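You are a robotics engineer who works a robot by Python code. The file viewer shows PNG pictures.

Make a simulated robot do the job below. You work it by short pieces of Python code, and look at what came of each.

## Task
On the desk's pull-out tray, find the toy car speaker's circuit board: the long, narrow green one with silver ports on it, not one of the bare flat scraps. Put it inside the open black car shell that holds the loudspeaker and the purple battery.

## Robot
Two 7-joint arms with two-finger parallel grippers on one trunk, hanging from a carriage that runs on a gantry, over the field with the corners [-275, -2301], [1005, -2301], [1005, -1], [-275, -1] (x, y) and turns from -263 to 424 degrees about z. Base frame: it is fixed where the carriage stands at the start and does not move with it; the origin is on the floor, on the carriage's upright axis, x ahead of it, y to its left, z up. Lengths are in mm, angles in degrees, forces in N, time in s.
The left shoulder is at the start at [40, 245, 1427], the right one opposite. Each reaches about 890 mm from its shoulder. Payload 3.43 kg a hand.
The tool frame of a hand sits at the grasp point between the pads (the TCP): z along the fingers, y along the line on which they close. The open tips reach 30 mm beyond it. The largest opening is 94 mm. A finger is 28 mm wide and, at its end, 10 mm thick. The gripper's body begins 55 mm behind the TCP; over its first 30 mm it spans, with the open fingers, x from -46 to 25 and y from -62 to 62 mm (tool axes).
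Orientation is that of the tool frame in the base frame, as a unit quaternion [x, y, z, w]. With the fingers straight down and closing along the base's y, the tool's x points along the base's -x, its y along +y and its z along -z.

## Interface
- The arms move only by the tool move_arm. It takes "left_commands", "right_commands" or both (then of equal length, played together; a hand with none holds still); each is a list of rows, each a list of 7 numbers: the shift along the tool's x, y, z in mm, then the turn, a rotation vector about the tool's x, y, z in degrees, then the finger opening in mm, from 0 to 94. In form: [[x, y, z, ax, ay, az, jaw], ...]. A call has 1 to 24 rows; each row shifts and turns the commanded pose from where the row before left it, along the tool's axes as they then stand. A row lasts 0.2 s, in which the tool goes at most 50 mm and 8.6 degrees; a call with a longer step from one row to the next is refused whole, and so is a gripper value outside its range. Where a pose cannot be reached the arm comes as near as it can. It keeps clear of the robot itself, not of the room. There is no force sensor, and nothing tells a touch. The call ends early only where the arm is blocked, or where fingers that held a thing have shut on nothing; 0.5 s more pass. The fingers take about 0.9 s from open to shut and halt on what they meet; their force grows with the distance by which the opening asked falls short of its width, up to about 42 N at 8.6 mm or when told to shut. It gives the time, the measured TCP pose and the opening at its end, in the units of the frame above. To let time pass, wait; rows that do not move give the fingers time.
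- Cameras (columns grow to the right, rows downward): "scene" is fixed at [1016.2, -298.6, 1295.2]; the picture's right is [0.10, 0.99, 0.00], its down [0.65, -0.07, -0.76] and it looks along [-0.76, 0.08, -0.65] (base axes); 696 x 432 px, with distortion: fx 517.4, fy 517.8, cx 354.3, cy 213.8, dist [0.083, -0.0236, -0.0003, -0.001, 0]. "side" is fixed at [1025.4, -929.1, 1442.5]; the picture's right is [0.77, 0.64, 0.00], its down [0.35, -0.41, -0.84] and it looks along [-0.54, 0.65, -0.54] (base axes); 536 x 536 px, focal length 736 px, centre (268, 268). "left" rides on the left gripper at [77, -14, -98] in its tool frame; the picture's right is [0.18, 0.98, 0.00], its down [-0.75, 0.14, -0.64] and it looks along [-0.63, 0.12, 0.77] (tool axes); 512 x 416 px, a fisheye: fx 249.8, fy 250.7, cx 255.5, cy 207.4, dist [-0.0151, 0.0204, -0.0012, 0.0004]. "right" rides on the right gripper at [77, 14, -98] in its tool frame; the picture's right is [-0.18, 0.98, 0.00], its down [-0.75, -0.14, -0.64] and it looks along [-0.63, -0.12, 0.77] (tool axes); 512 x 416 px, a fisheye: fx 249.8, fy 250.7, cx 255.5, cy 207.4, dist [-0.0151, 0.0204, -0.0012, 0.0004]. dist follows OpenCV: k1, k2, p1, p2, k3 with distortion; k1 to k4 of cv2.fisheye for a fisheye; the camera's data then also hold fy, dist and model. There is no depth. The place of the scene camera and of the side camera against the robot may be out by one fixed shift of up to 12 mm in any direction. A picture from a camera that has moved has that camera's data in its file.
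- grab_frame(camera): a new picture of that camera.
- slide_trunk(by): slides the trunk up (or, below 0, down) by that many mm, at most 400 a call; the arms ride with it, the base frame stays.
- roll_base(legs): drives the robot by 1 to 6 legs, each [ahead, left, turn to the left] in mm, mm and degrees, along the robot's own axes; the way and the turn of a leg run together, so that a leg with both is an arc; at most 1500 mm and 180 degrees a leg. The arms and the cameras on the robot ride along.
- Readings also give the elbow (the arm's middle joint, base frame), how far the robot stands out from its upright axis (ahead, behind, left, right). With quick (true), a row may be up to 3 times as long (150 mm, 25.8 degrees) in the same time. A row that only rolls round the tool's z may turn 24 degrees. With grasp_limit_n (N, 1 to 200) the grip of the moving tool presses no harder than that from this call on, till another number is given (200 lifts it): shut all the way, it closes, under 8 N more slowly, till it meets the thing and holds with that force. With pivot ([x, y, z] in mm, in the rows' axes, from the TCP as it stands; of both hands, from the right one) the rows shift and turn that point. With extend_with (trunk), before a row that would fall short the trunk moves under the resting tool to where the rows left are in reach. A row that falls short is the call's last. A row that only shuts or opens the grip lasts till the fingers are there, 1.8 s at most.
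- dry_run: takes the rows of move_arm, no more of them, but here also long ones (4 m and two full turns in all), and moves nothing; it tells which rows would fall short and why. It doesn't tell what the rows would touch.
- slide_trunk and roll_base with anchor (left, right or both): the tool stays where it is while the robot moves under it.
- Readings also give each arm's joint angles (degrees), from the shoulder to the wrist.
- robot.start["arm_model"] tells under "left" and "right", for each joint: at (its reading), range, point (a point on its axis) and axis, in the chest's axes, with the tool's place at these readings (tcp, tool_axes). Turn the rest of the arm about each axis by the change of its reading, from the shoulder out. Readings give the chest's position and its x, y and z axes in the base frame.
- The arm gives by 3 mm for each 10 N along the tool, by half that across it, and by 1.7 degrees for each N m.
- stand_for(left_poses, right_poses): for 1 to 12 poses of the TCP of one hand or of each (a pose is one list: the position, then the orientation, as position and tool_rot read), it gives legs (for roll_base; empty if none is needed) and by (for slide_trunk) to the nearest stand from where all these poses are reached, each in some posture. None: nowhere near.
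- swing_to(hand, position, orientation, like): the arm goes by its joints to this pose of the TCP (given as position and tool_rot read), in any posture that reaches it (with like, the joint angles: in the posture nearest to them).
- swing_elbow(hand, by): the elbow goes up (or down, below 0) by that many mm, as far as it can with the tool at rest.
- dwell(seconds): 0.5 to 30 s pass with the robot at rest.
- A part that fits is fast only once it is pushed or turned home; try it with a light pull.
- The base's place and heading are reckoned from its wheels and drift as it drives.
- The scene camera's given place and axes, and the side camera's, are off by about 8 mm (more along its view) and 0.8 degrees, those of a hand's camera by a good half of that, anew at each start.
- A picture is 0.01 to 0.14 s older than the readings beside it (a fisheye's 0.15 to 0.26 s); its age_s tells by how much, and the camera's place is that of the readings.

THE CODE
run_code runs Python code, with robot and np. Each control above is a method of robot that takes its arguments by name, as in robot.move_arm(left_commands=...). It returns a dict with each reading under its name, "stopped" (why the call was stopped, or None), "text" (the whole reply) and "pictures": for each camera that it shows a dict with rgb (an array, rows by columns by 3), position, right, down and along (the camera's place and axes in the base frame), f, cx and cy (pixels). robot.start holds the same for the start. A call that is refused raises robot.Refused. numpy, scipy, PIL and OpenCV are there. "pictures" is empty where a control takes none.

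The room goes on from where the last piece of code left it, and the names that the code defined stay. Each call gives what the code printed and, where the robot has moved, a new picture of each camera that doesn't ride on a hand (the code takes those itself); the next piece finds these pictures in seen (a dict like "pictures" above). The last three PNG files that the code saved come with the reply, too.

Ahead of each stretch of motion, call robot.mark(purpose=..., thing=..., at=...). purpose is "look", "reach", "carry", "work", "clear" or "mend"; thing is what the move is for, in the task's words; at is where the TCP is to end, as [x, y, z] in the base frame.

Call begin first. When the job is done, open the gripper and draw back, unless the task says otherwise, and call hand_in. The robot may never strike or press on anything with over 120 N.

Request:
begin()

```text
The code runs in /workdir/runs/start0.
t: 0.0
left_position: [389.0, -54.2, 1006.3]
left_tool_rot: [-0.001, 1.0, 0.0, 0.001]
left_gripper_width: 94.0
left_joint angles: [10.1, -8.7, -39.7, 96.3, -0.4, -109.6, 41.0]
left_elbow: [122.3, 174.2, 1105.7]
right_position: [233.4, -315.6, 981.0]
right_tool_rot: [-0.001, 1.0, -0.001, 0.0]
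right_gripper_width: 94.1
right_joint angles: [2.1, 66.2, -33.4, 131.5, -83.6, -38.0, 136.9]
right_elbow: [68.5, -547.9, 1275.1]
trunk travel left (down, up): [-580.0, 201.0]
robot x, y, heading: [-1.2, 0.3, 0.3]
stands out: [443.0, 94.0, 312.0, 631.0]
chest position: [0.3, -0.4, 1425.5]
chest axes: [[1.0, 0.0, 0.0], [0.0, 1.0, 0.0], [0.0, 0.0, 1.0]]
at 0 s; pictures: scene, side
```

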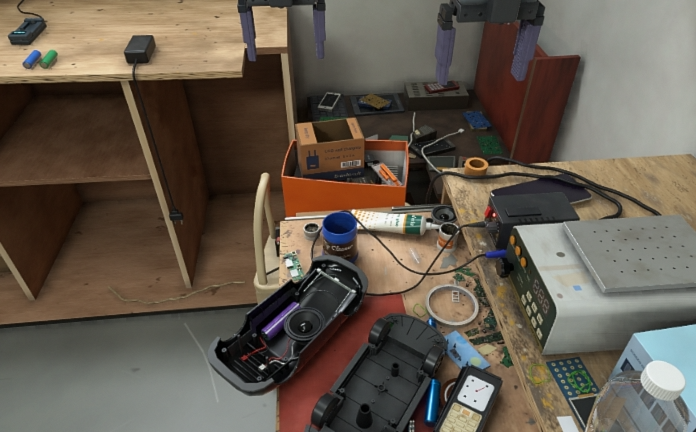

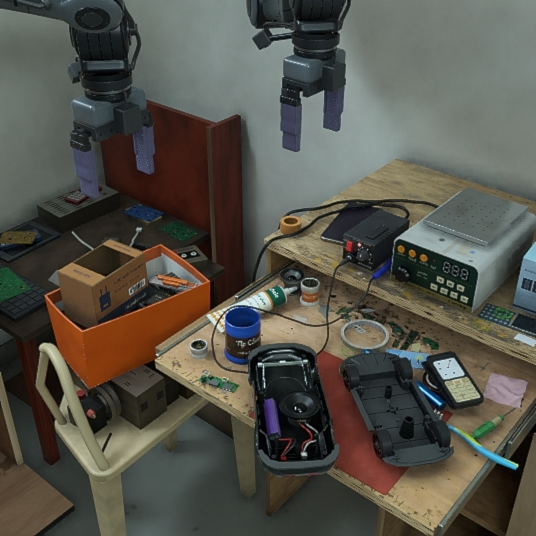

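```python
from PIL import Image
import cv2
print(robot.start.keys())
P=robot.start['pictures']
for k,v in P.items():
    print(k,{a:(b if a!='rgb' else b.shape) for a,b in v.items()})
def crop(p,box,s,name):
    im=Image.fromarray(p['rgb']).crop(box)
    im=im.resize((im.width*s,im.height*s),Image.BICUBIC); im.save(name)
crop(P['scene'],(190,190,450,420),4,'a.png')
crop(P['side'],(150,270,400,490),4,'b.png')
crop(P['side'],(300,270,536,500),4,'c.png')
print(robot.start['arm_model'])
```

```text
dict_keys(['stopped', 'text', 't', 'left_position', 'left_tool_rot', 'left_gripper_width', 'left_joint angles', 'left_elbow', 'right_position', 'right_tool_rot', 'right_gripper_width', 'right_joint angles', 'right_elbow', 'trunk travel left (down, up)', 'robot x, y, heading', 'stands out', 'chest position', 'chest axes', 'pictures', 'arm_model'])
scene {'position': array([1016.2, -298.6, 1295.2]), 'right': array([0.102 , 0.9948, 0.    ]), 'down': array([ 0.6453, -0.0662, -0.7611]), 'along': array([-0.7571,  0.0776, -0.6487]), 'f': 517.4, 'cx': 354.3, 'cy': 213.8, 'fy': 517.8, 'dist': array([ 0.083 , -0.0236, -0.0003, -0.001 ,  0.    ]), 'model': 'radial', 'age_s': 0.047, 'rgb': (432, 696, 3)}
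right {'position': array([ 156. , -302.4, 1076.7]), 'right': array([ 0.1823,  0.9832, -0.0016]), 'down': array([ 0.7534, -0.1386,  0.6429]), 'along': array([ 0.6319, -0.1184, -0.766 ]), 'f': 249.8, 'cx': 255.5, 'cy': 207.4, 'fy': 250.7, 'dist': array([-0.0151,  0.0204, -0.0012,  0.0004]), 'model': 'fisheye', 'age_s': 0.188, 'rgb': (416, 512, 3)}
left {'position': array([ 309.3,  -68.6, 1105.1]), 'right': array([-1.831e-01,  9.831e-01, -5.000e-04]), 'down': array([0.7532, 0.1407, 0.6426]), 'along': array([ 0.6318,  0.1173, -0.7662]), 'f': 249.8, 'cx': 255.5, 'cy': 207.4, 'fy': 250.7, 'dist': array([-0.0151,  0.0204, -0.0012,  0.0004]), 'model': 'fisheye', 'age_s': 0.161, 'rgb': (416, 512, 3)}
side {'position': array([1025.4, -929.1, 1442.5]), 'right': array([0.7674, 0.6411, 0.    ]), 'down': array([ 0.3466, -0.4149, -0.8412]), 'along': array([-0.5393,  0.6456, -0.5407]), 'f': 736.3, 'cx': 268.0, 'cy': 268.0, 'age_s': 0.07, 'rgb': (536, 536, 3)}
{'left': {'at': [10.11, -8.73, -39.75, 96.26, -0.45, -109.59, 40.96], 'range': [[-66.0, 170.0], [-23.0, 147.0], [-147.0, 147.0], [2.0, 144.0], [-84.0, 84.0], [-115.0, 115.0], [-172.0, 172.0]], 'point': [[40.0, 173.2, 0.0], [40.0, 246.2, 0.0], [57.6, 230.8, -98.9], [121.9, 175.0, -322.5], [332.6, -5.0, -257.0], [388.3, -53.3, -230.8], [388.3, -53.3, -285.8]], 'axis': [[0.0, -1.0, 0.0], [0.9845, 0.0, 0.1755], [-0.1735, 0.1517, 0.9731], [-0.6499, -0.76, 0.0026], [-0.2531, 0.2197, 0.9422], [-0.6555, -0.7552, 0.0], [0.0001, 0.0, 1.0]], 'slides': [False, False, False, False, False, False, False], 'tcp': [388.2, -53.3, -420.8], 'tool_axes': [[-1.0, 0.0, 0.0001], [0.0, 1.0, 0.0], [-0.0001, 0.0, -1.0]]}, 'right': {'at': [2.06, 66.23, -33.35, 131.48, -83.65, -38.02, 136.89], 'range': [[-66.0, 170.0], [-23.0, 147.0], [-147.0, 147.0], [2.0, 144.0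], [-84.0, 84.0], [-115.0, 115.0], [-172.0, 172.0]], 'point': [[40.0, -173.2, 0.0], [40.0, -246.2, 0.0], [41.5, -339.2, -40.9], [71.6, -549.3, -151.2], [267.7, -347.6, -195.2], [232.6, -314.8, -256.9], [232.6, -314.8, -311.9]], 'axis': [[0.0, -1.0, 0.0], [-0.9994, 0.0, -0.0359], [0.0145, -0.9152, -0.4028], [0.522, -0.3366, 0.7837], [0.5757, -0.5389, -0.615], [0.6833, 0.7302, -0.0003], [0.0007, -0.0011, -1.0]], 'slides': [False, False, False, False, False, False, False], 'tcp': [232.7, -315.0, -446.9], 'tool_axes': [[-1.0, -0.0001, -0.0007], [-0.0001, 1.0, -0.0011], [0.0007, -0.0011, -1.0]]}}
at 0 s; pictures: a.png, b.png, c.png
```

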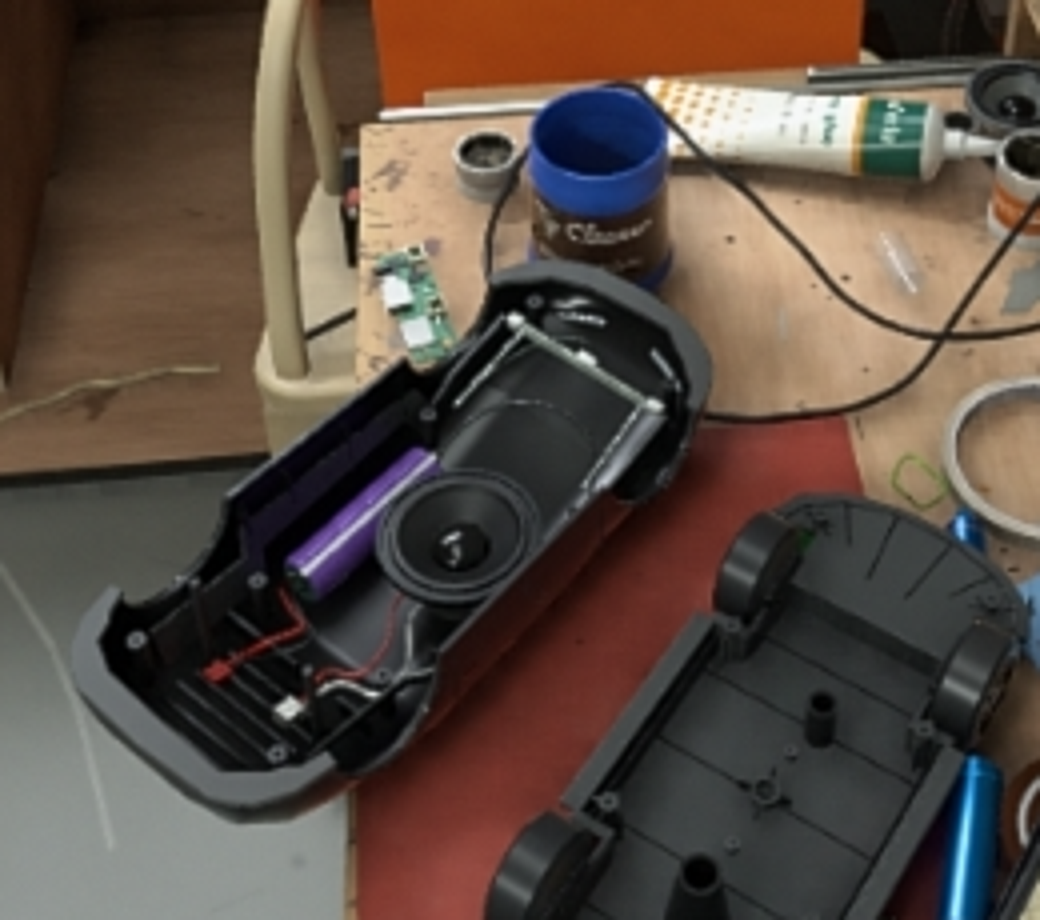

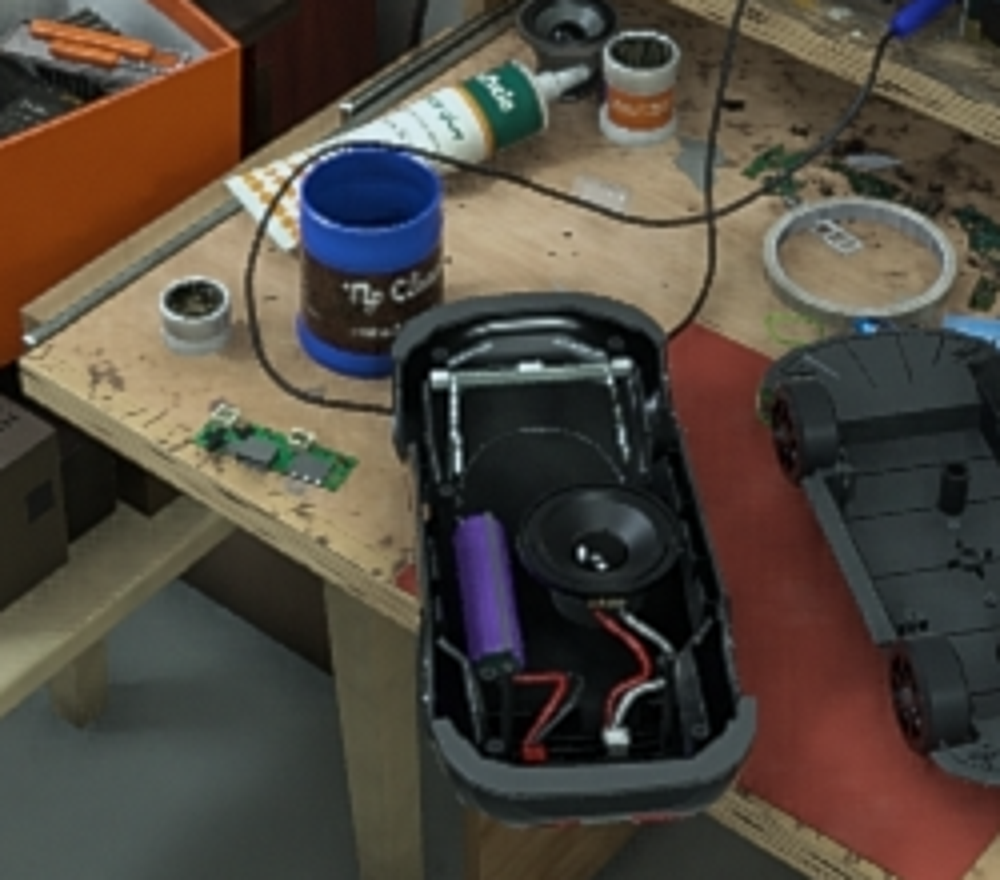

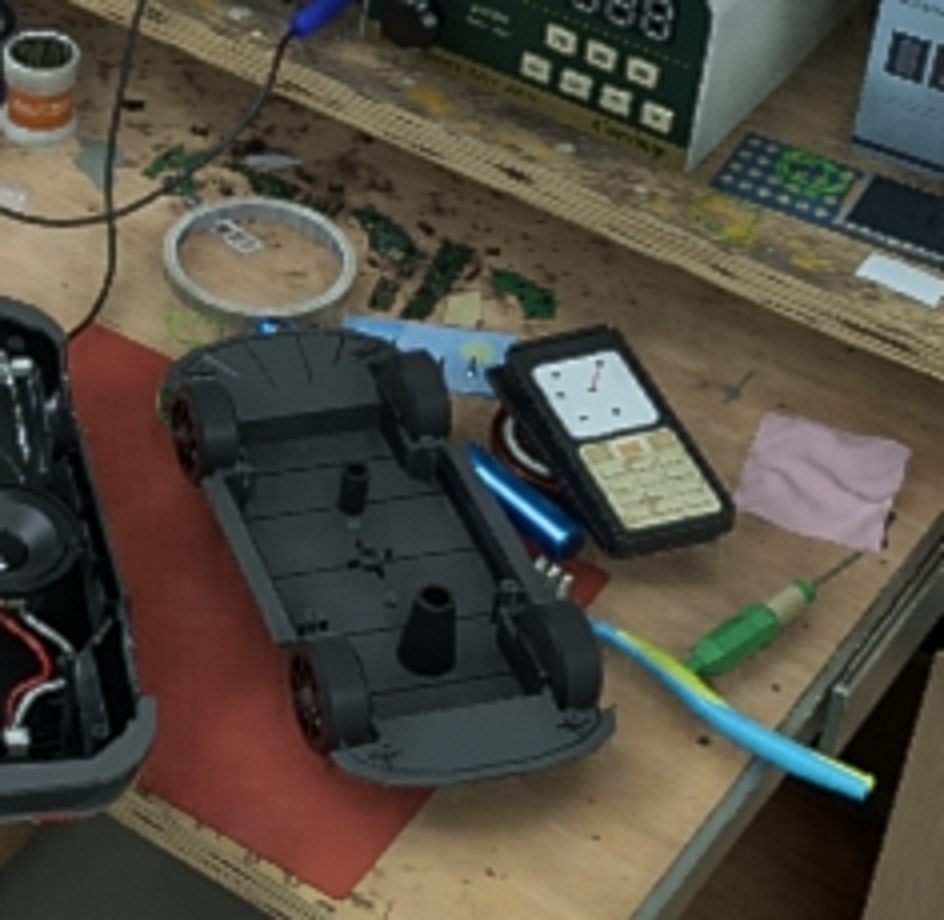

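```python
from scipy.spatial.transform import Rotation as R
np.set_printoptions(precision=1,suppress=True)
def K(p): return np.array([[p['f'],0,p['cx']],[0,p.get('fy',p['f']),p['cy']],[0,0,1.]])
def ray(p,uv):
    pt=np.array(uv,float).reshape(1,1,2)
    m=p.get('model')
    if m=='fisheye': n=cv2.fisheye.undistortPoints(pt,K(p),np.array(p['dist'],float))
    elif m=='radial': n=cv2.undistortPoints(pt,K(p),np.array(p['dist'],float))
    else: n=cv2.undistortPoints(pt,K(p),None)
    x,y=n.ravel()
    d=x*np.array(p['right'])+y*np.array(p['down'])+np.array(p['along'])
    return np.array(p['position'],float),d/np.linalg.norm(d)
def proj(p,X):
    X=np.atleast_2d(np.array(X,float))-np.array(p['position'])
    c=np.stack([X@p['right'],X@p['down'],X@p['along']],1)
    m=p.get('model')
    if m=='fisheye': u,_=cv2.fisheye.projectPoints(c.reshape(-1,1,3),np.zeros(3),np.zeros(3),K(p),np.array(p['dist'],float))
    else: u,_=cv2.projectPoints(c,np.zeros(3),np.zeros(3),K(p),np.array(p['dist'],float) if m else None)
    return u.reshape(-1,2)
def tri(obs):
    A=np.zeros((3,3));b=np.zeros(3);rs=[]
    for p,uv in obs:
        o,d=ray(p,uv);M=np.eye(3)-np.outer(d,d);A+=M;b+=M@o;rs.append((o,M))
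    X=np.linalg.solve(A,b)
    return X,[round(float(np.linalg.norm(M@(X-o))),1) for o,M in rs]
def onz(p,uv,z):
    o,d=ray(p,uv);return o+d*(z-o[2])/d[2]
S,D=P['scene'],P['side']
def sa(x,y): return (190+(x+.5)/4-.5,190+(y+.5)/4-.5)
def sb(x,y): return (150+(x+.5)/4-.5,270+(y+.5)/4-.5)
for n,a,b in [('tin',(486,151),(194,298)),('cup',(598,133),(371,187)),('port1',(396,291),(256,450)),('port2',(416,332),(312,466)),('conn',(416,251),(226,415)),('spk',(459,546),(600,553)),('bar L',(515,320),(439,379)),('bar R',(653,406),(621,366)),('whiteplug',(288,709),(616,738)),('redplug',(218,671),(534,752)),('traycorner',(361,126),(22,372)),('mat',(846,417),(697,323)),('batt end',(298,585),(497,668)),('screw',(535,301),(439,354))]:
    print(n,*tri([(S,sa(*a)),(D,sb(*b))]))
crop(P['right'],(0,0,512,416),2,'a.png')
crop(P['left'],(0,0,512,416),2,'b.png')
```

```text
tin [ 362.5 -304.3  715.7] [3.3, 3.3]
cup [ 417.7 -260.4  770.7] [3.5, 3.5]
port1 [ 431.4 -343.2  704.5] [1.8, 1.8]
port2 [ 453.  -335.6  703.4] [2.2, 2.2]
conn [ 408.1 -335.1  703.1] [2.0, 2.0]
spk [ 575.3 -321.1  725.3] [0.8, 0.8]
bar L [ 482.2 -297.2  736.4] [2.0, 2.0]
bar R [ 530.8 -250.7  738.8] [2.0, 2.0]
whiteplug [ 625.6 -377.2  715.1] [0.4, 0.4]
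redplug [ 609.5 -400.   716.1] [0.5, 0.5]
traycorner [ 318.9 -358.9  693. ] [0.6, 0.6]
mat [ 513.  -176.6  703.6] [2.0, 2.0]
batt end [ 574.7 -376.1  711.8] [1.2, 1.2]
screw [ 475.6 -289.3  739.3] [2.3, 2.3]
at 0 s; pictures: a.png, b.png
```

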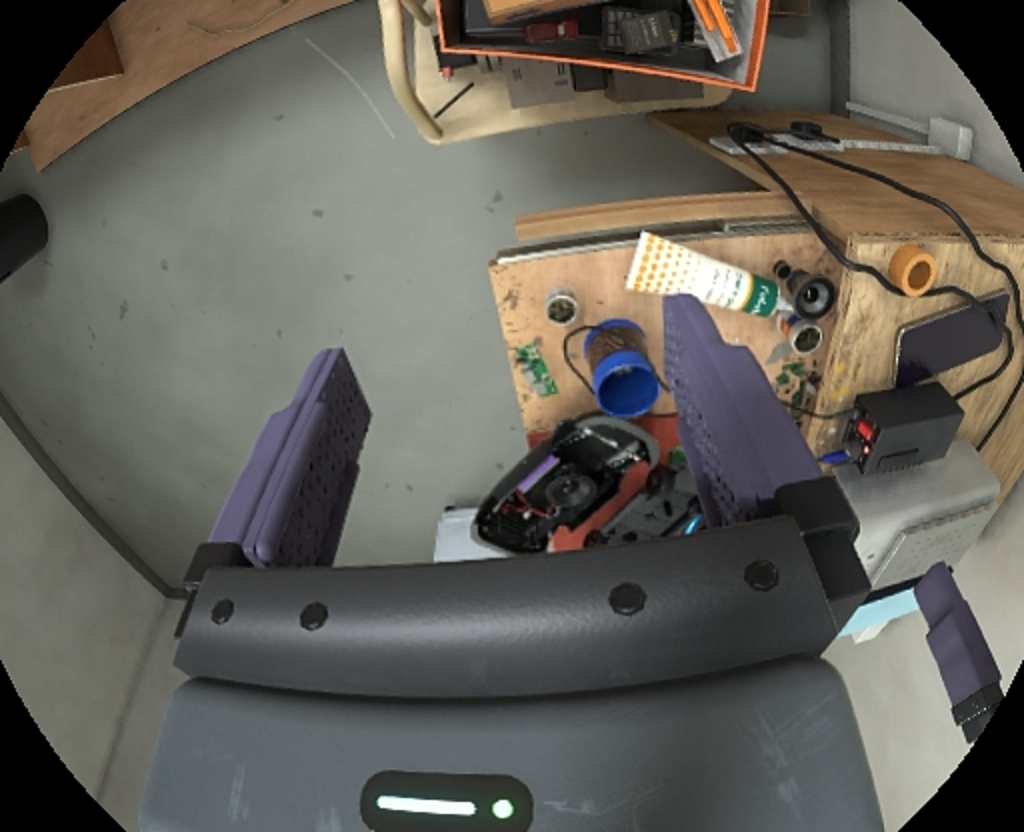

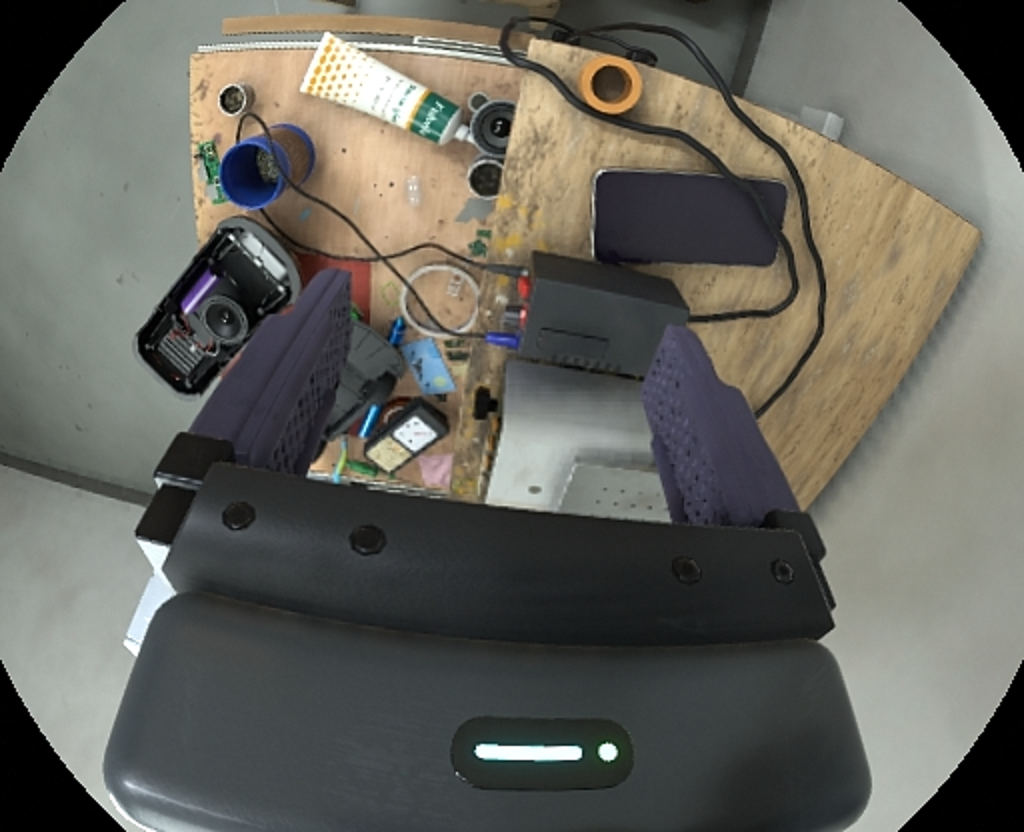

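```python
def avg(cam,n=5):
    fr=[robot.grab_frame(camera=cam)['pictures'][cam] for _ in range(n)]
    p=dict(fr[-1]); p['rgb']=np.mean([f['rgb'].astype(float) for f in fr],0).round().astype(np.uint8); return p
R0=avg('right');L0=avg('left');S0=avg('scene');D0=avg('side')
print(R0['position'],P['right']['position'],L0['position'])
crop(R0,(225,115,365,285),6,'a.png')
crop(L0,(55,15,215,205),5,'b.png')
im=Image.new('RGB',(1200,600))
im.paste(Image.fromarray(S0['rgb']).crop((270,240,320,290)).resize((600,600),Image.BICUBIC),(0,0))
im.paste(Image.fromarray(D0['rgb']).crop((194,360,244,410)).resize((600,600),Image.BICUBIC),(600,0))
im.save('c.png')
```

```text
[ 156.  -302.4 1076.7] [ 156.  -302.4 1076.7] [ 309.3  -68.6 1105.1]
at 0 s; pictures: a.png, b.png, c.png
```

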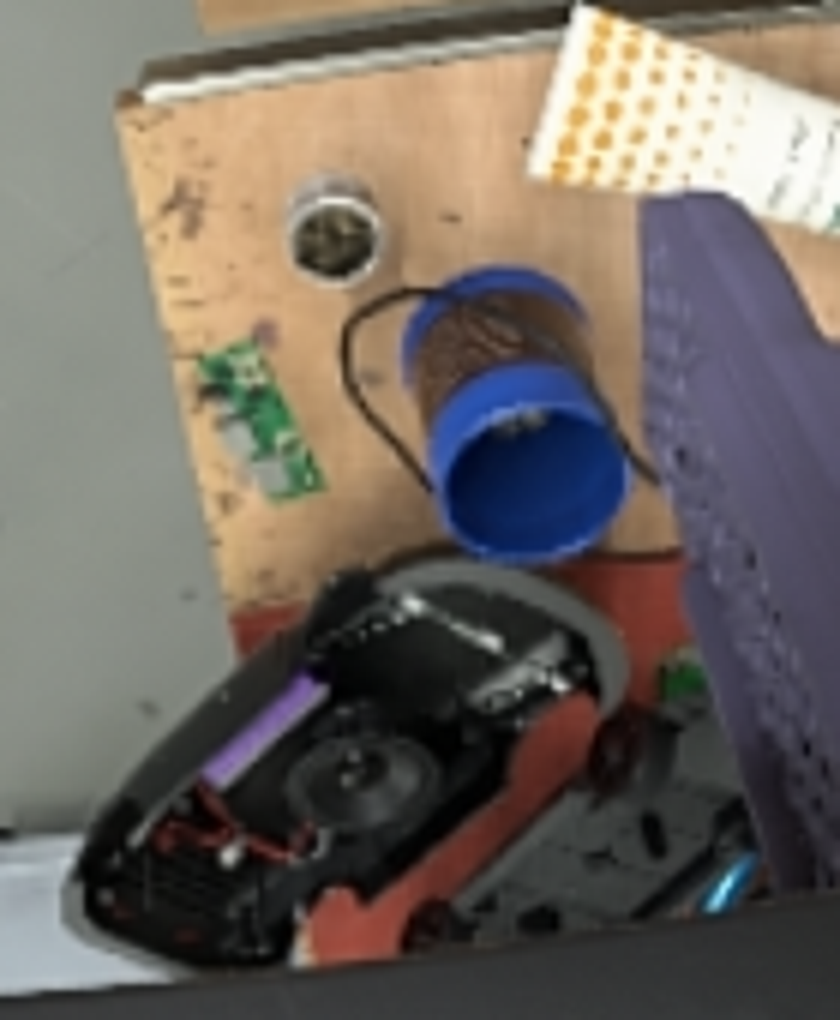

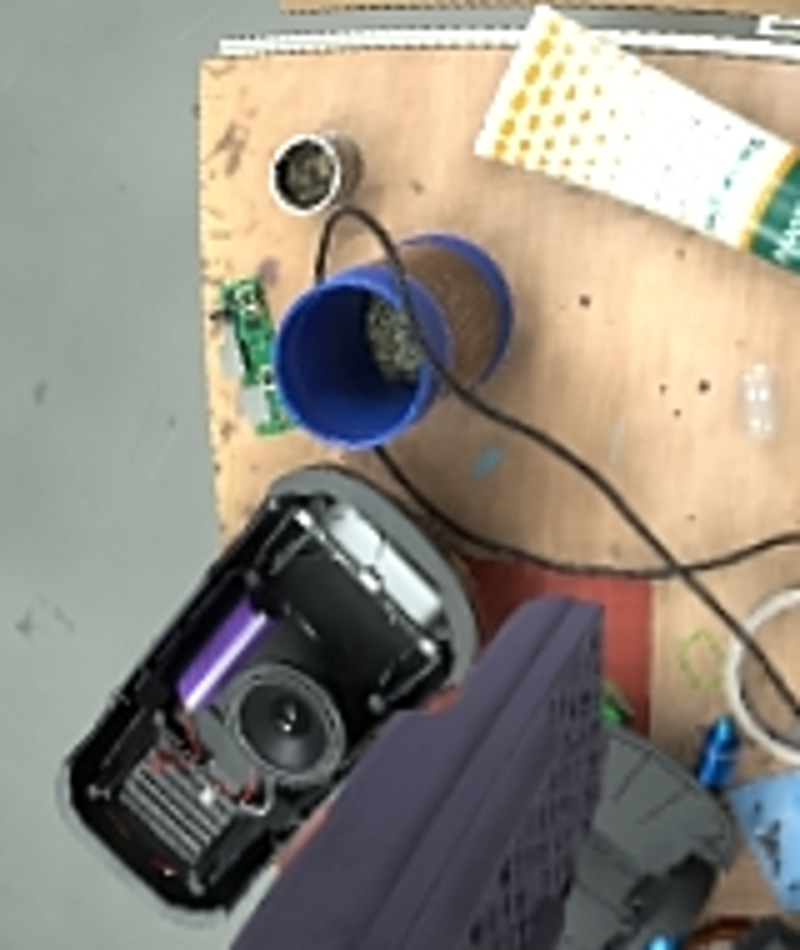

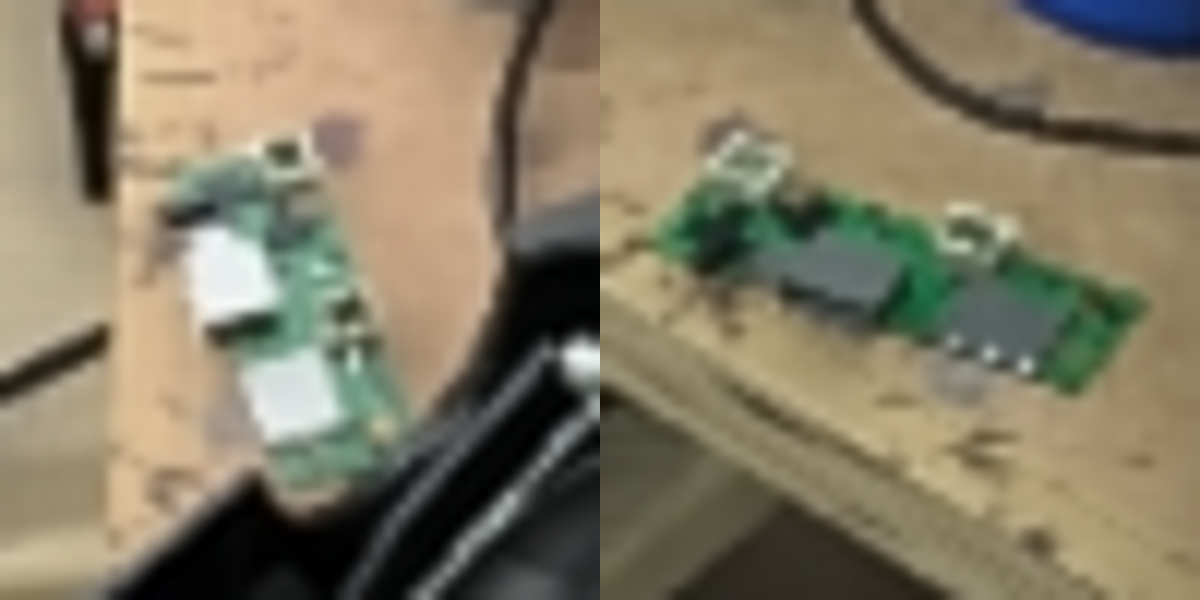

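```python
from scipy.optimize import least_squares
def cc(x0,y0,s): return lambda x,y:(x0+(x+.5)/s-.5,y0+(y+.5)/s-.5)
ra=cc(225,115,6);la=cc(55,15,5);s12=cc(270,240,12);d12=lambda x,y:cc(194,360,12)(x-600,y)
r2=cc(0,0,2)
views={'S':('scene',S0),'D':('side',D0),'R0':('right',R0),'L0':('left',L0)}
obs={
'tin':{'S':sa(486,151),'D':sb(194,298),'R0':ra(335,241),'L0':la(306,175)},
'cup':{'S':sa(598,133),'D':sb(371,187),'R0':ra(535,482),'L0':la(351,363)},
'conn':{'S':s12(284,154),'D':d12(1349-600,161),'R0':ra(250,374),'L0':la(247,299)},
'b00':{'S':s12(172,172),'D':d12(651,244),'R0':ra(196,358),'L0':la(220,285)},
'b10':{'S':s12(285,492),'D':d12(1079,396),'R0':ra(273,505),'L0':la(257,437)},
'b11':{'D':d12(1150,298),'R0':ra(329,489)},
'b01':{'R0':ra(250,338),'L0':la(259,277)},
'barL':{'S':sa(515,320),'D':sb(439,379),'L0':la(305,520)},
'barR':{'S':sa(653,406),'D':sb(621,366),'L0':la(428,648)},
'wplug':{'S':sa(288,709),'D':sb(616,738),'R0':ra(232,855),'L0':la(207,796)},
'corner':{'S':sa(361,126),'D':sb(22,372),'R0':ra(117,112),'L0':la(202,61)},
'mat':{'S':sa(846,417),'D':sb(697,323),'L0':la(650,565)},
'stain':{'S':s12(337,140),'R0':ra(264,333),'L0':la(268,268)},
'dot1':{'S':sa(730,239),'D':sb(567,234),'L0':la(585,301)},
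'spk':{'S':sa(459,537),'D':sb(599,540),'L0':la(286,722),'R0':ra(363,785)},
'tubec':{'D':sb(291,250),'R0':ra(528,178),'L0':la(476,152)},
}
sig={'scene':(7,.6),'side':(7,.6),'right':(2.5,.35),'left':(2.5,.35)}
def adj(p,e):
    q=dict(p);M=np.stack([p['right'],p['down'],p['along']],1)
    q['position']=np.array(p['position'])+M@e[:3]
    M2=M@R.from_rotvec(np.radians(e[3:])).as_matrix()
    q['right'],q['down'],q['along']=M2.T
    return q
cams=list(sig)
def BA(obs,flat=(),extra=None,show=True):
    names=list(obs)
    X0=np.array([tri([(views[v][1],uv) for v,uv in obs[n].items()])[0] for n in names])
    def f(x):
        E={c:x[6*i:6*i+6] for i,c in enumerate(cams)};X=x[24:].reshape(-1,3);r=[]
        for c in cams: r+=list(E[c][:3]/sig[c][0])+list(E[c][3:]/sig[c][1])
        for v,(c,p) in views.items():
            idx=[i for i,n in enumerate(names) if v in obs[n]]
            if idx: r+=list(((proj(adj(p,E[c]),X[idx])-np.array([obs[names[i]][v] for i in idx]))/.5).ravel())
        if flat:
            z=np.array([X[names.index(n),2] for n in flat]);r+=list((z-z.mean())/.7)
        if extra: r+=list(extra(E))
        return np.array(r)
    s=least_squares(f,np.r_[np.zeros(24),X0.ravel()],loss='soft_l1',x_scale='jac')
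    E={c:s.x[6*i:6*i+6] for i,c in enumerate(cams)};X=dict(zip(names,s.x[24:].reshape(-1,3)))
    if show:
        print(E)
        for n in names: print(n,X[n],{v:round(float(np.linalg.norm(proj(adj(views[v][1],E[views[v][0]]),X[n])[0]-uv)),1) for v,uv in obs[n].items()})
    return E,X
E,X=BA(obs,flat=('corner','stain','dot1','mat'))
```

```text
{'scene': array([ 4.6,  4.5, -3.5, -0.2,  0.1,  0. ]), 'side': array([ 6.2,  2.3, 12.8, -0.6, -0.3,  0.3]), 'right': array([-0.6, -2.8, -1.3,  0.1, -0.3, -0.1]), 'left': array([-1.4,  2.2, -0. , -0.5, -0.1,  0.1])}
tin [ 356.7 -299.8  696.4] {'S': 0.2, 'D': 0.4, 'R0': 0.1, 'L0': 0.3}
cup [ 410.7 -254.4  750.2] {'S': 0.4, 'D': 0.4, 'R0': 0.2, 'L0': 0.4}
conn [ 404.  -331.9  685.5] {'S': 0.1, 'D': 0.3, 'R0': 0.2, 'L0': 0.3}
b00 [ 399.8 -347.4  679.5] {'S': 0.2, 'D': 0.4, 'R0': 0.4, 'L0': 0.1}
b10 [ 460.8 -333.2  679.8] {'S': 0.2, 'D': 0.1, 'R0': 0.1, 'L0': 0.2}
b11 [ 456.2 -314.5  680.5] {'D': 0.3, 'R0': 0.5}
b01 [ 397.3 -330.7  676.7] {'R0': 0.3, 'L0': 0.2}
barL [ 478.  -292.8  717.6] {'S': 0.3, 'D': 0.5, 'L0': 0.5}
barR [ 525.8 -244.9  718. ] {'S': 0.1, 'D': 0.4, 'L0': 0.5}
wplug [ 622.9 -374.5  696.4] {'S': 0.2, 'D': 0.2, 'R0': 0.7, 'L0': 0.2}
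corner [ 314.3 -355.3  677.7] {'S': 0.2, 'D': 2.5, 'R0': 0.1, 'L0': 0.1}
mat [ 504.4 -168.   678.1] {'S': 0.3, 'D': 0.4, 'L0': 0.9}
stain [ 394.3 -325.5  678.3] {'S': 0.3, 'R0': 0.2, 'L0': 0.3}
dot1 [ 403.8 -198.5  678.9] {'S': 0.7, 'D': 29.0, 'L0': 0.3}
spk [ 570.9 -316.7  710.5] {'S': 0.1, 'D': 0.0, 'L0': 0.2, 'R0': 0.2}
tubec [ 351.9 -240.7  682.6] {'D': 0.2, 'R0': 0.2, 'L0': 0.4}
at 0 s; pictures: none, as the robot has not moved
```

```python
del obs['dot1']['D']; del obs['corner']['D']
st=robot.start
def Rdown(yaw): return R.from_euler('z',yaw,degrees=True)*R.from_quat([0,1,0,0])
def pose(): return np.array(st['right_position'],float),R.from_quat(st['right_tool_rot'])
def rows_from(poses,p0=None,r0=None):
    if p0 is None: p0,r0=pose()
    out=[]
    for p,r,j in poses:
        out.append([float(v) for v in np.r_[r0.inv().apply(np.array(p)-p0),(r0.inv()*r).as_rotvec(degrees=True),j]]);p0,r0=np.array(p,float),r
    return out
def line(p1,r1,j0,j1,n,p0=None,r0=None):
    if p0 is None: p0,r0=pose()
    rv=(r0.inv()*r1).as_rotvec();out=[]
    for i in range(1,n+1):
        t=i/n;s=.5*t+.5*(3*t*t-2*t**3)
        out.append((p0+(np.array(p1)-p0)*s,r0*R.from_rotvec(rv*s),j0+(j1-j0)*t))
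    return out
d=robot.dry_run(right_commands=rows_from([([420,-333,820],Rdown(14),44),([428,-331,708],Rdown(14),44),([428,-331,800],Rdown(14),20),([524,-290,800],Rdown(45),20),([524,-290,720],Rdown(45),20)]))
print(d['text'])
```

```text
right hand would fall short: row 5 (row 5: the arm is stretched; short by 9.0 mm and 0.0 degrees; the last pose is in reach with the trunk moved by -100.0 mm; with extend_with the robot looks for a place from which the rows are in reach)
at 0 s; pictures: scene, side
```

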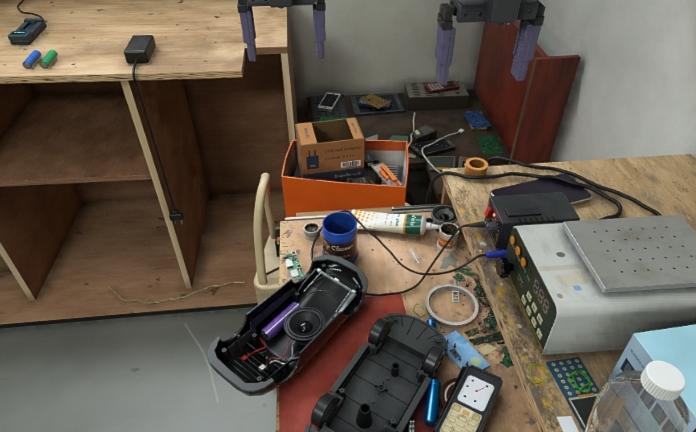

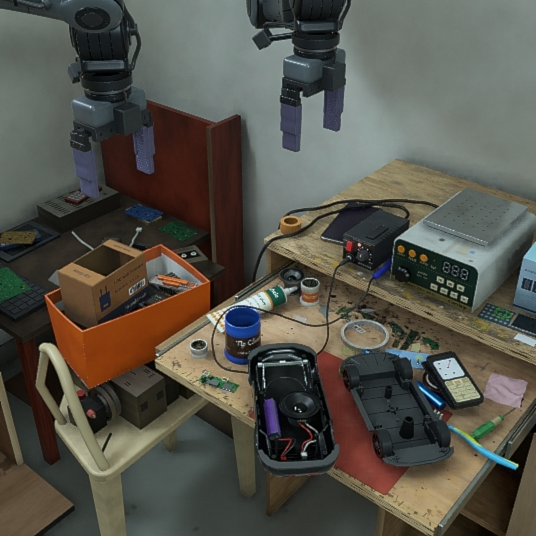

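```python
E,X=BA(obs,flat=('corner','stain','dot1','mat'),show=False)
A=lambda v:adj(views[v][1],E[views[v][0]])
print('tape',tri([(A('S'),(476,162)),(A('D'),(290,221)),(A('L0'),r2(612,85))]))
print('deskcorner',tri([(A('S'),(441,170)),(A('D'),(264,240)),(A('L0'),r2(531,41))]))
print('psu',tri([(A('S'),(490,195)),(A('L0'),r2(532,252))]))
# cord
ptsR=[(430,292),(400,295),(365,310),(346,335),(350,390),(385,435),(425,485)]
cS=np.array([sa(*q) for q in [(700,155),(670,120),(640,92),(610,85),(575,95),(545,122),(520,165),(498,205),(489,240),(489,280)]])
cD=np.array([sb(*q) for q in [(520,183),(450,163),(400,148),(350,147),(310,160),(275,200),(254,250),(249,300),(260,355),(290,390),(330,405),(390,412)]])
def dens(c): return np.concatenate([np.linspace(c[i],c[i+1],10) for i in range(len(c)-1)])
for q in ptsR:
    best=min((tri([(A('R0'),ra(*q)),(A('D'),u)]) for u in dens(cD)),key=lambda t:t[1][0]+.5*np.min(np.linalg.norm(dens(cS)-proj(A('S'),t[0]),axis=1)))
    print(q,best)
print(robot.stand_for(right_poses=[[428,-331,708]+list(Rdown(14).as_quat()),[530,-295,715]+list(Rdown(45).as_quat()),[610,-370,725]+list(Rdown(45).as_quat())])['text'])
```

```text
tape (array([310.5,  -8.3, 778.1]), [1.6, 2.2, 2.7])
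deskcorner (array([293.4, -61.9, 754.5]), [1.6, 0.7, 2.2])
psu (array([429.6, -30.1, 803.1]), [4.5, 4.5])
(430, 292) (array([ 368. , -275. ,  714.8]), [0.3, 0.3])
(400, 295) (array([ 372.8, -283.2,  705.7]), [0.0, 0.0])
(365, 310) (array([ 383.2, -293.4,  694. ]), [0.1, 0.1])
(346, 335) (array([ 396. , -300. ,  685.8]), [0.0, 0.0])
(350, 390) (array([ 418.7, -301.3,  682.1]), [0.0, 0.0])
(385, 435) (array([ 438.9, -292. ,  680.9]), [0.1, 0.1])
(425, 485) (array([ 396.9, -285.5,  763.5]), [0.1, 0.1])
legs: [[75.0, 0.0, 0.0]]
by: -300.0
at 0 s; pictures: scene, side
```

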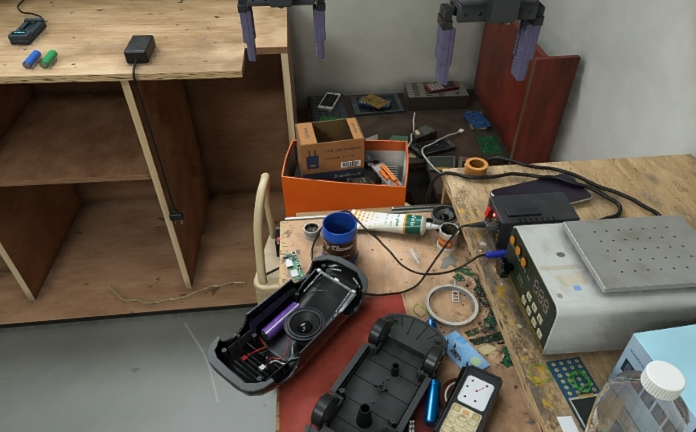

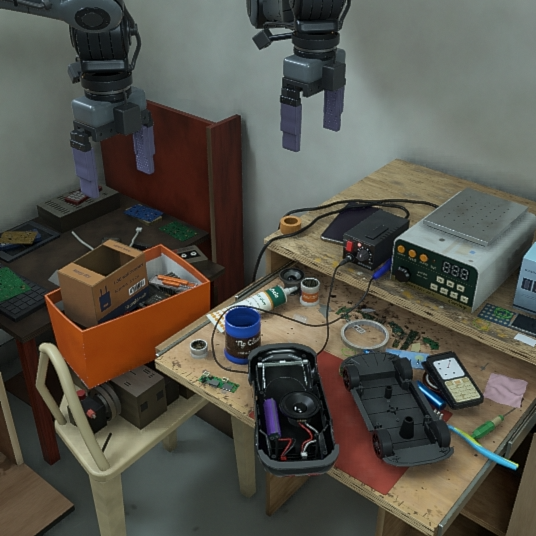

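```python
ch=tri([(A('S'),(265,174)),(A('D'),(46,344))]);print('chair',ch)
assert ch[0][2]<790
robot.mark(purpose='reach',thing='green circuit board with silver ports',at=[428,-331,709])
st=robot.slide_trunk(by=-110);print(st['stopped'],st['right_position'],st['left_position'])
R1=avg('right',4)
st=robot.move_arm(right_commands=rows_from(line([420,-334,812],Rdown(14),94,44,8)))
print(st['text'])
R2=avg('right');S2=avg('scene');D2=avg('side');L2=avg('left')
crop(R2,(0,0,512,416),2,'a.png');crop(R1,(0,0,512,416),2,'b.png');crop(L2,(0,0,512,416),2,'c.png')
```

```text
chair (array([  68.2, -395.4,  607. ]), [0.1, 0.1])
None [232.7, -316.4, 871.3] [388.1, -53.6, 896.3]
t: 4.0
left_position: [387.8, -53.8, 897.7]
left_tool_rot: [-0.001, 1.0, 0.0, 0.001]
left_gripper_width: 94.0
left_joint angles: [10.1, -8.7, -39.8, 96.2, -0.4, -109.5, 40.9]
left_elbow: [122.6, 173.9, 995.5]
right_position: [421.8, -334.0, 811.1]
right_tool_rot: [-0.121, 0.993, 0.001, -0.002]
right_gripper_width: 44.0
right_joint angles: [41.8, 52.6, -65.1, 90.6, -73.8, -26.9, 103.9]
right_elbow: [202.2, -497.0, 1156.2]
right joints allow a turn about the tool's z of: [70.0, -290.0]
trunk travel left (down, up): [-470.0, 311.0]
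robot x, y, heading: [-1.2, 0.3, 0.3]
stands out: [497.0, 94.0, 311.0, 578.0]
chest position: [-0.5, -0.5, 1317.5]
chest axes: [[1.0, 0.0, 0.0], [0.0, 1.0, 0.0], [0.0, 0.0, 1.0]]
at 4 s; pictures: scene, side, a.png, b.png, c.png
```

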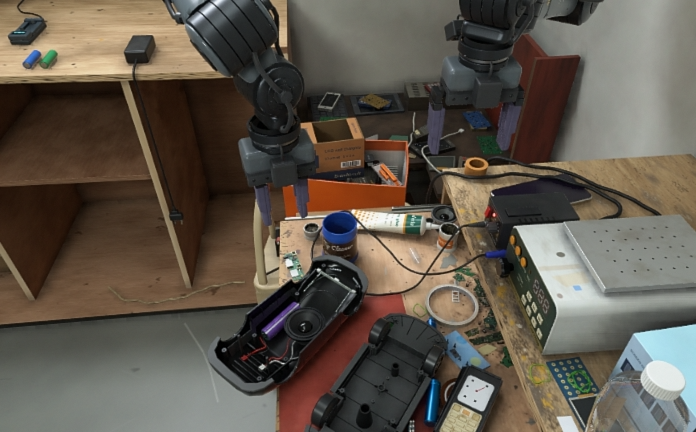

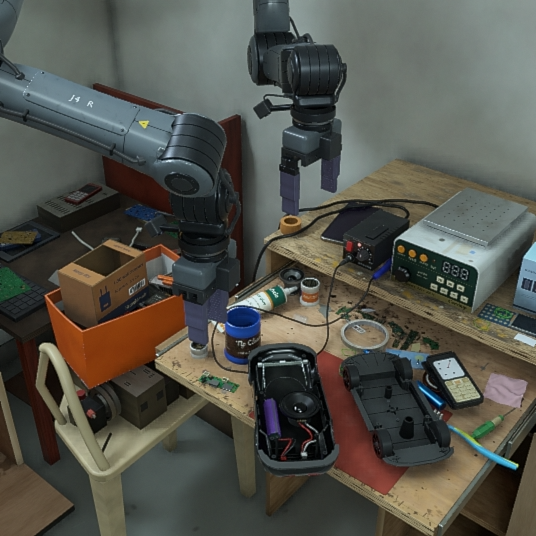

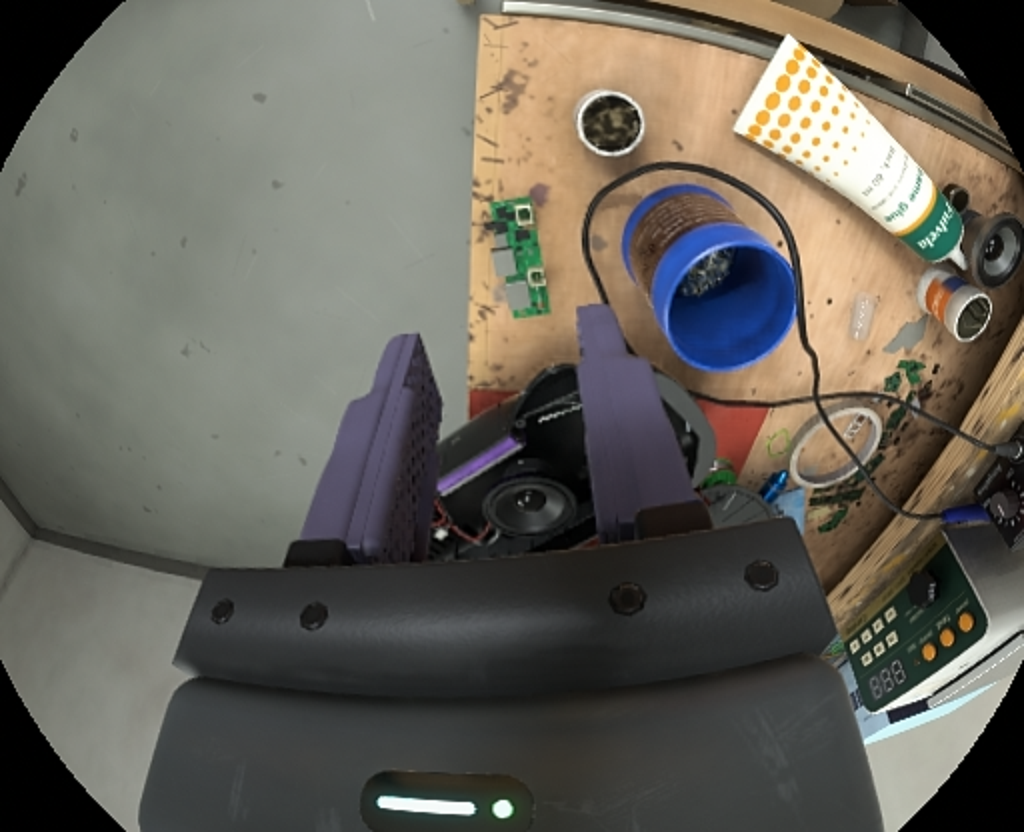

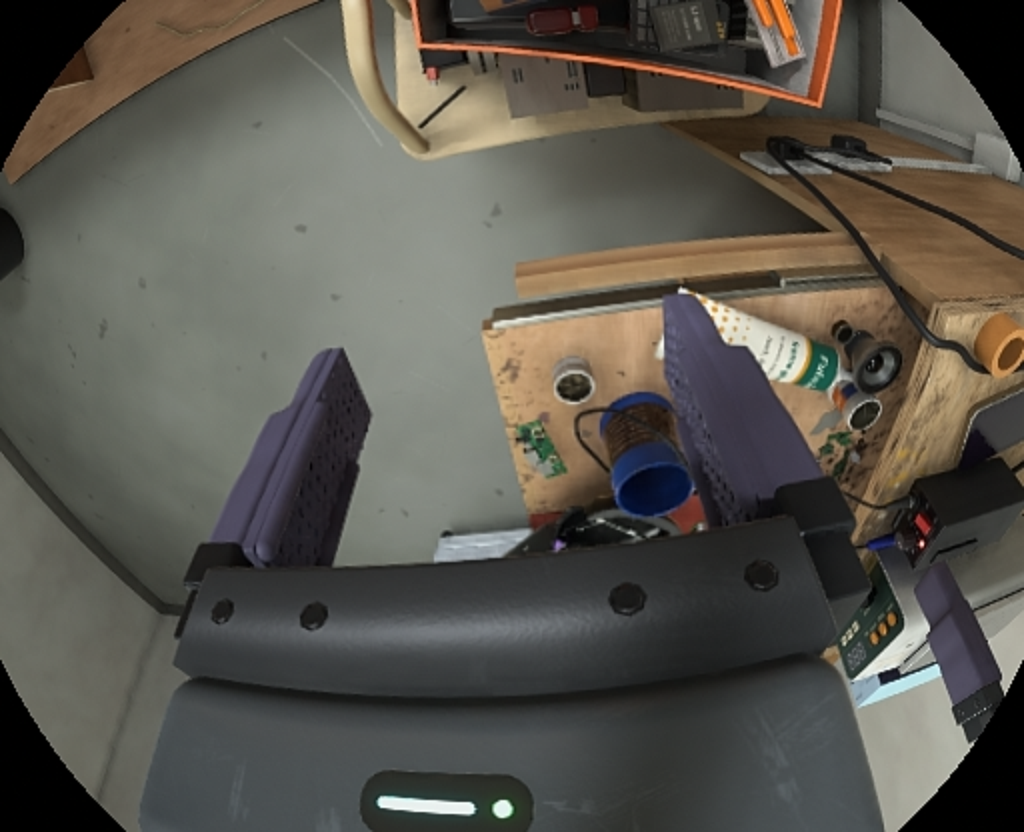

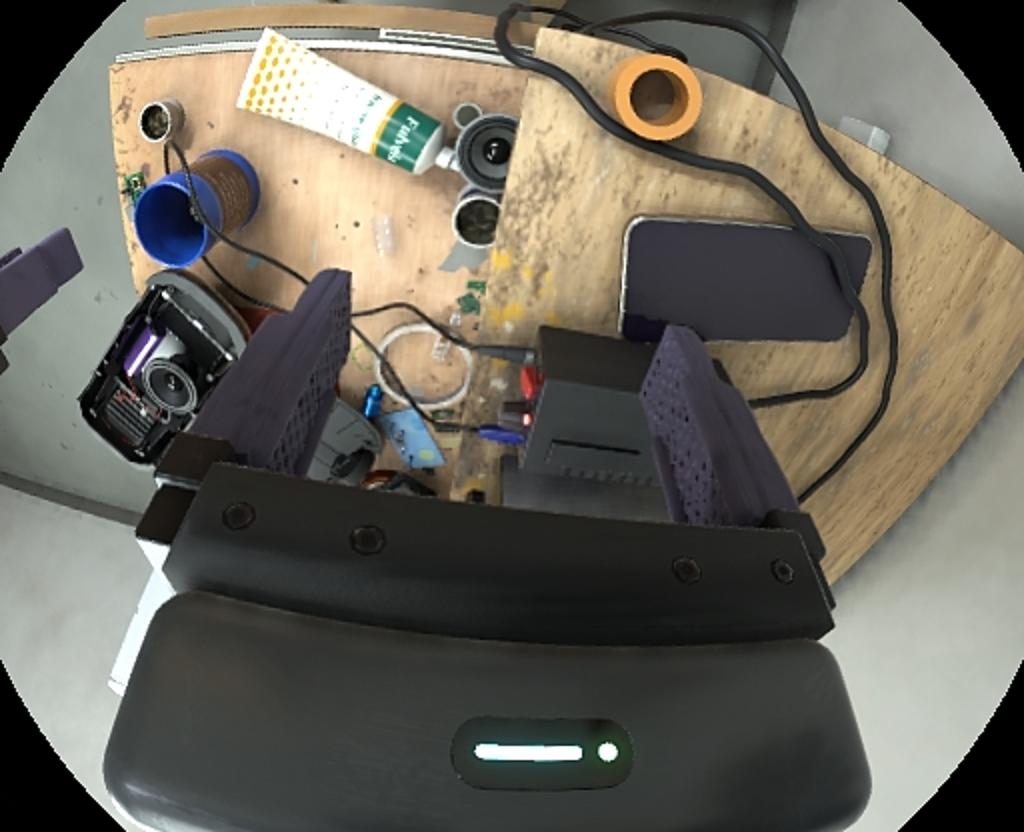

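```python
crop(R2,(228,35,338,170),8,'a.png');crop(R1,(235,155,355,265),8,'b.png');crop(R2,(170,135,340,225),6,'c.png')
print(R2['position'],R1['position'])
```

```text
[ 341.9 -339.7  909.6] [ 156.5 -302.8  967.9]
at 4 s; pictures: a.png, b.png, c.png
```

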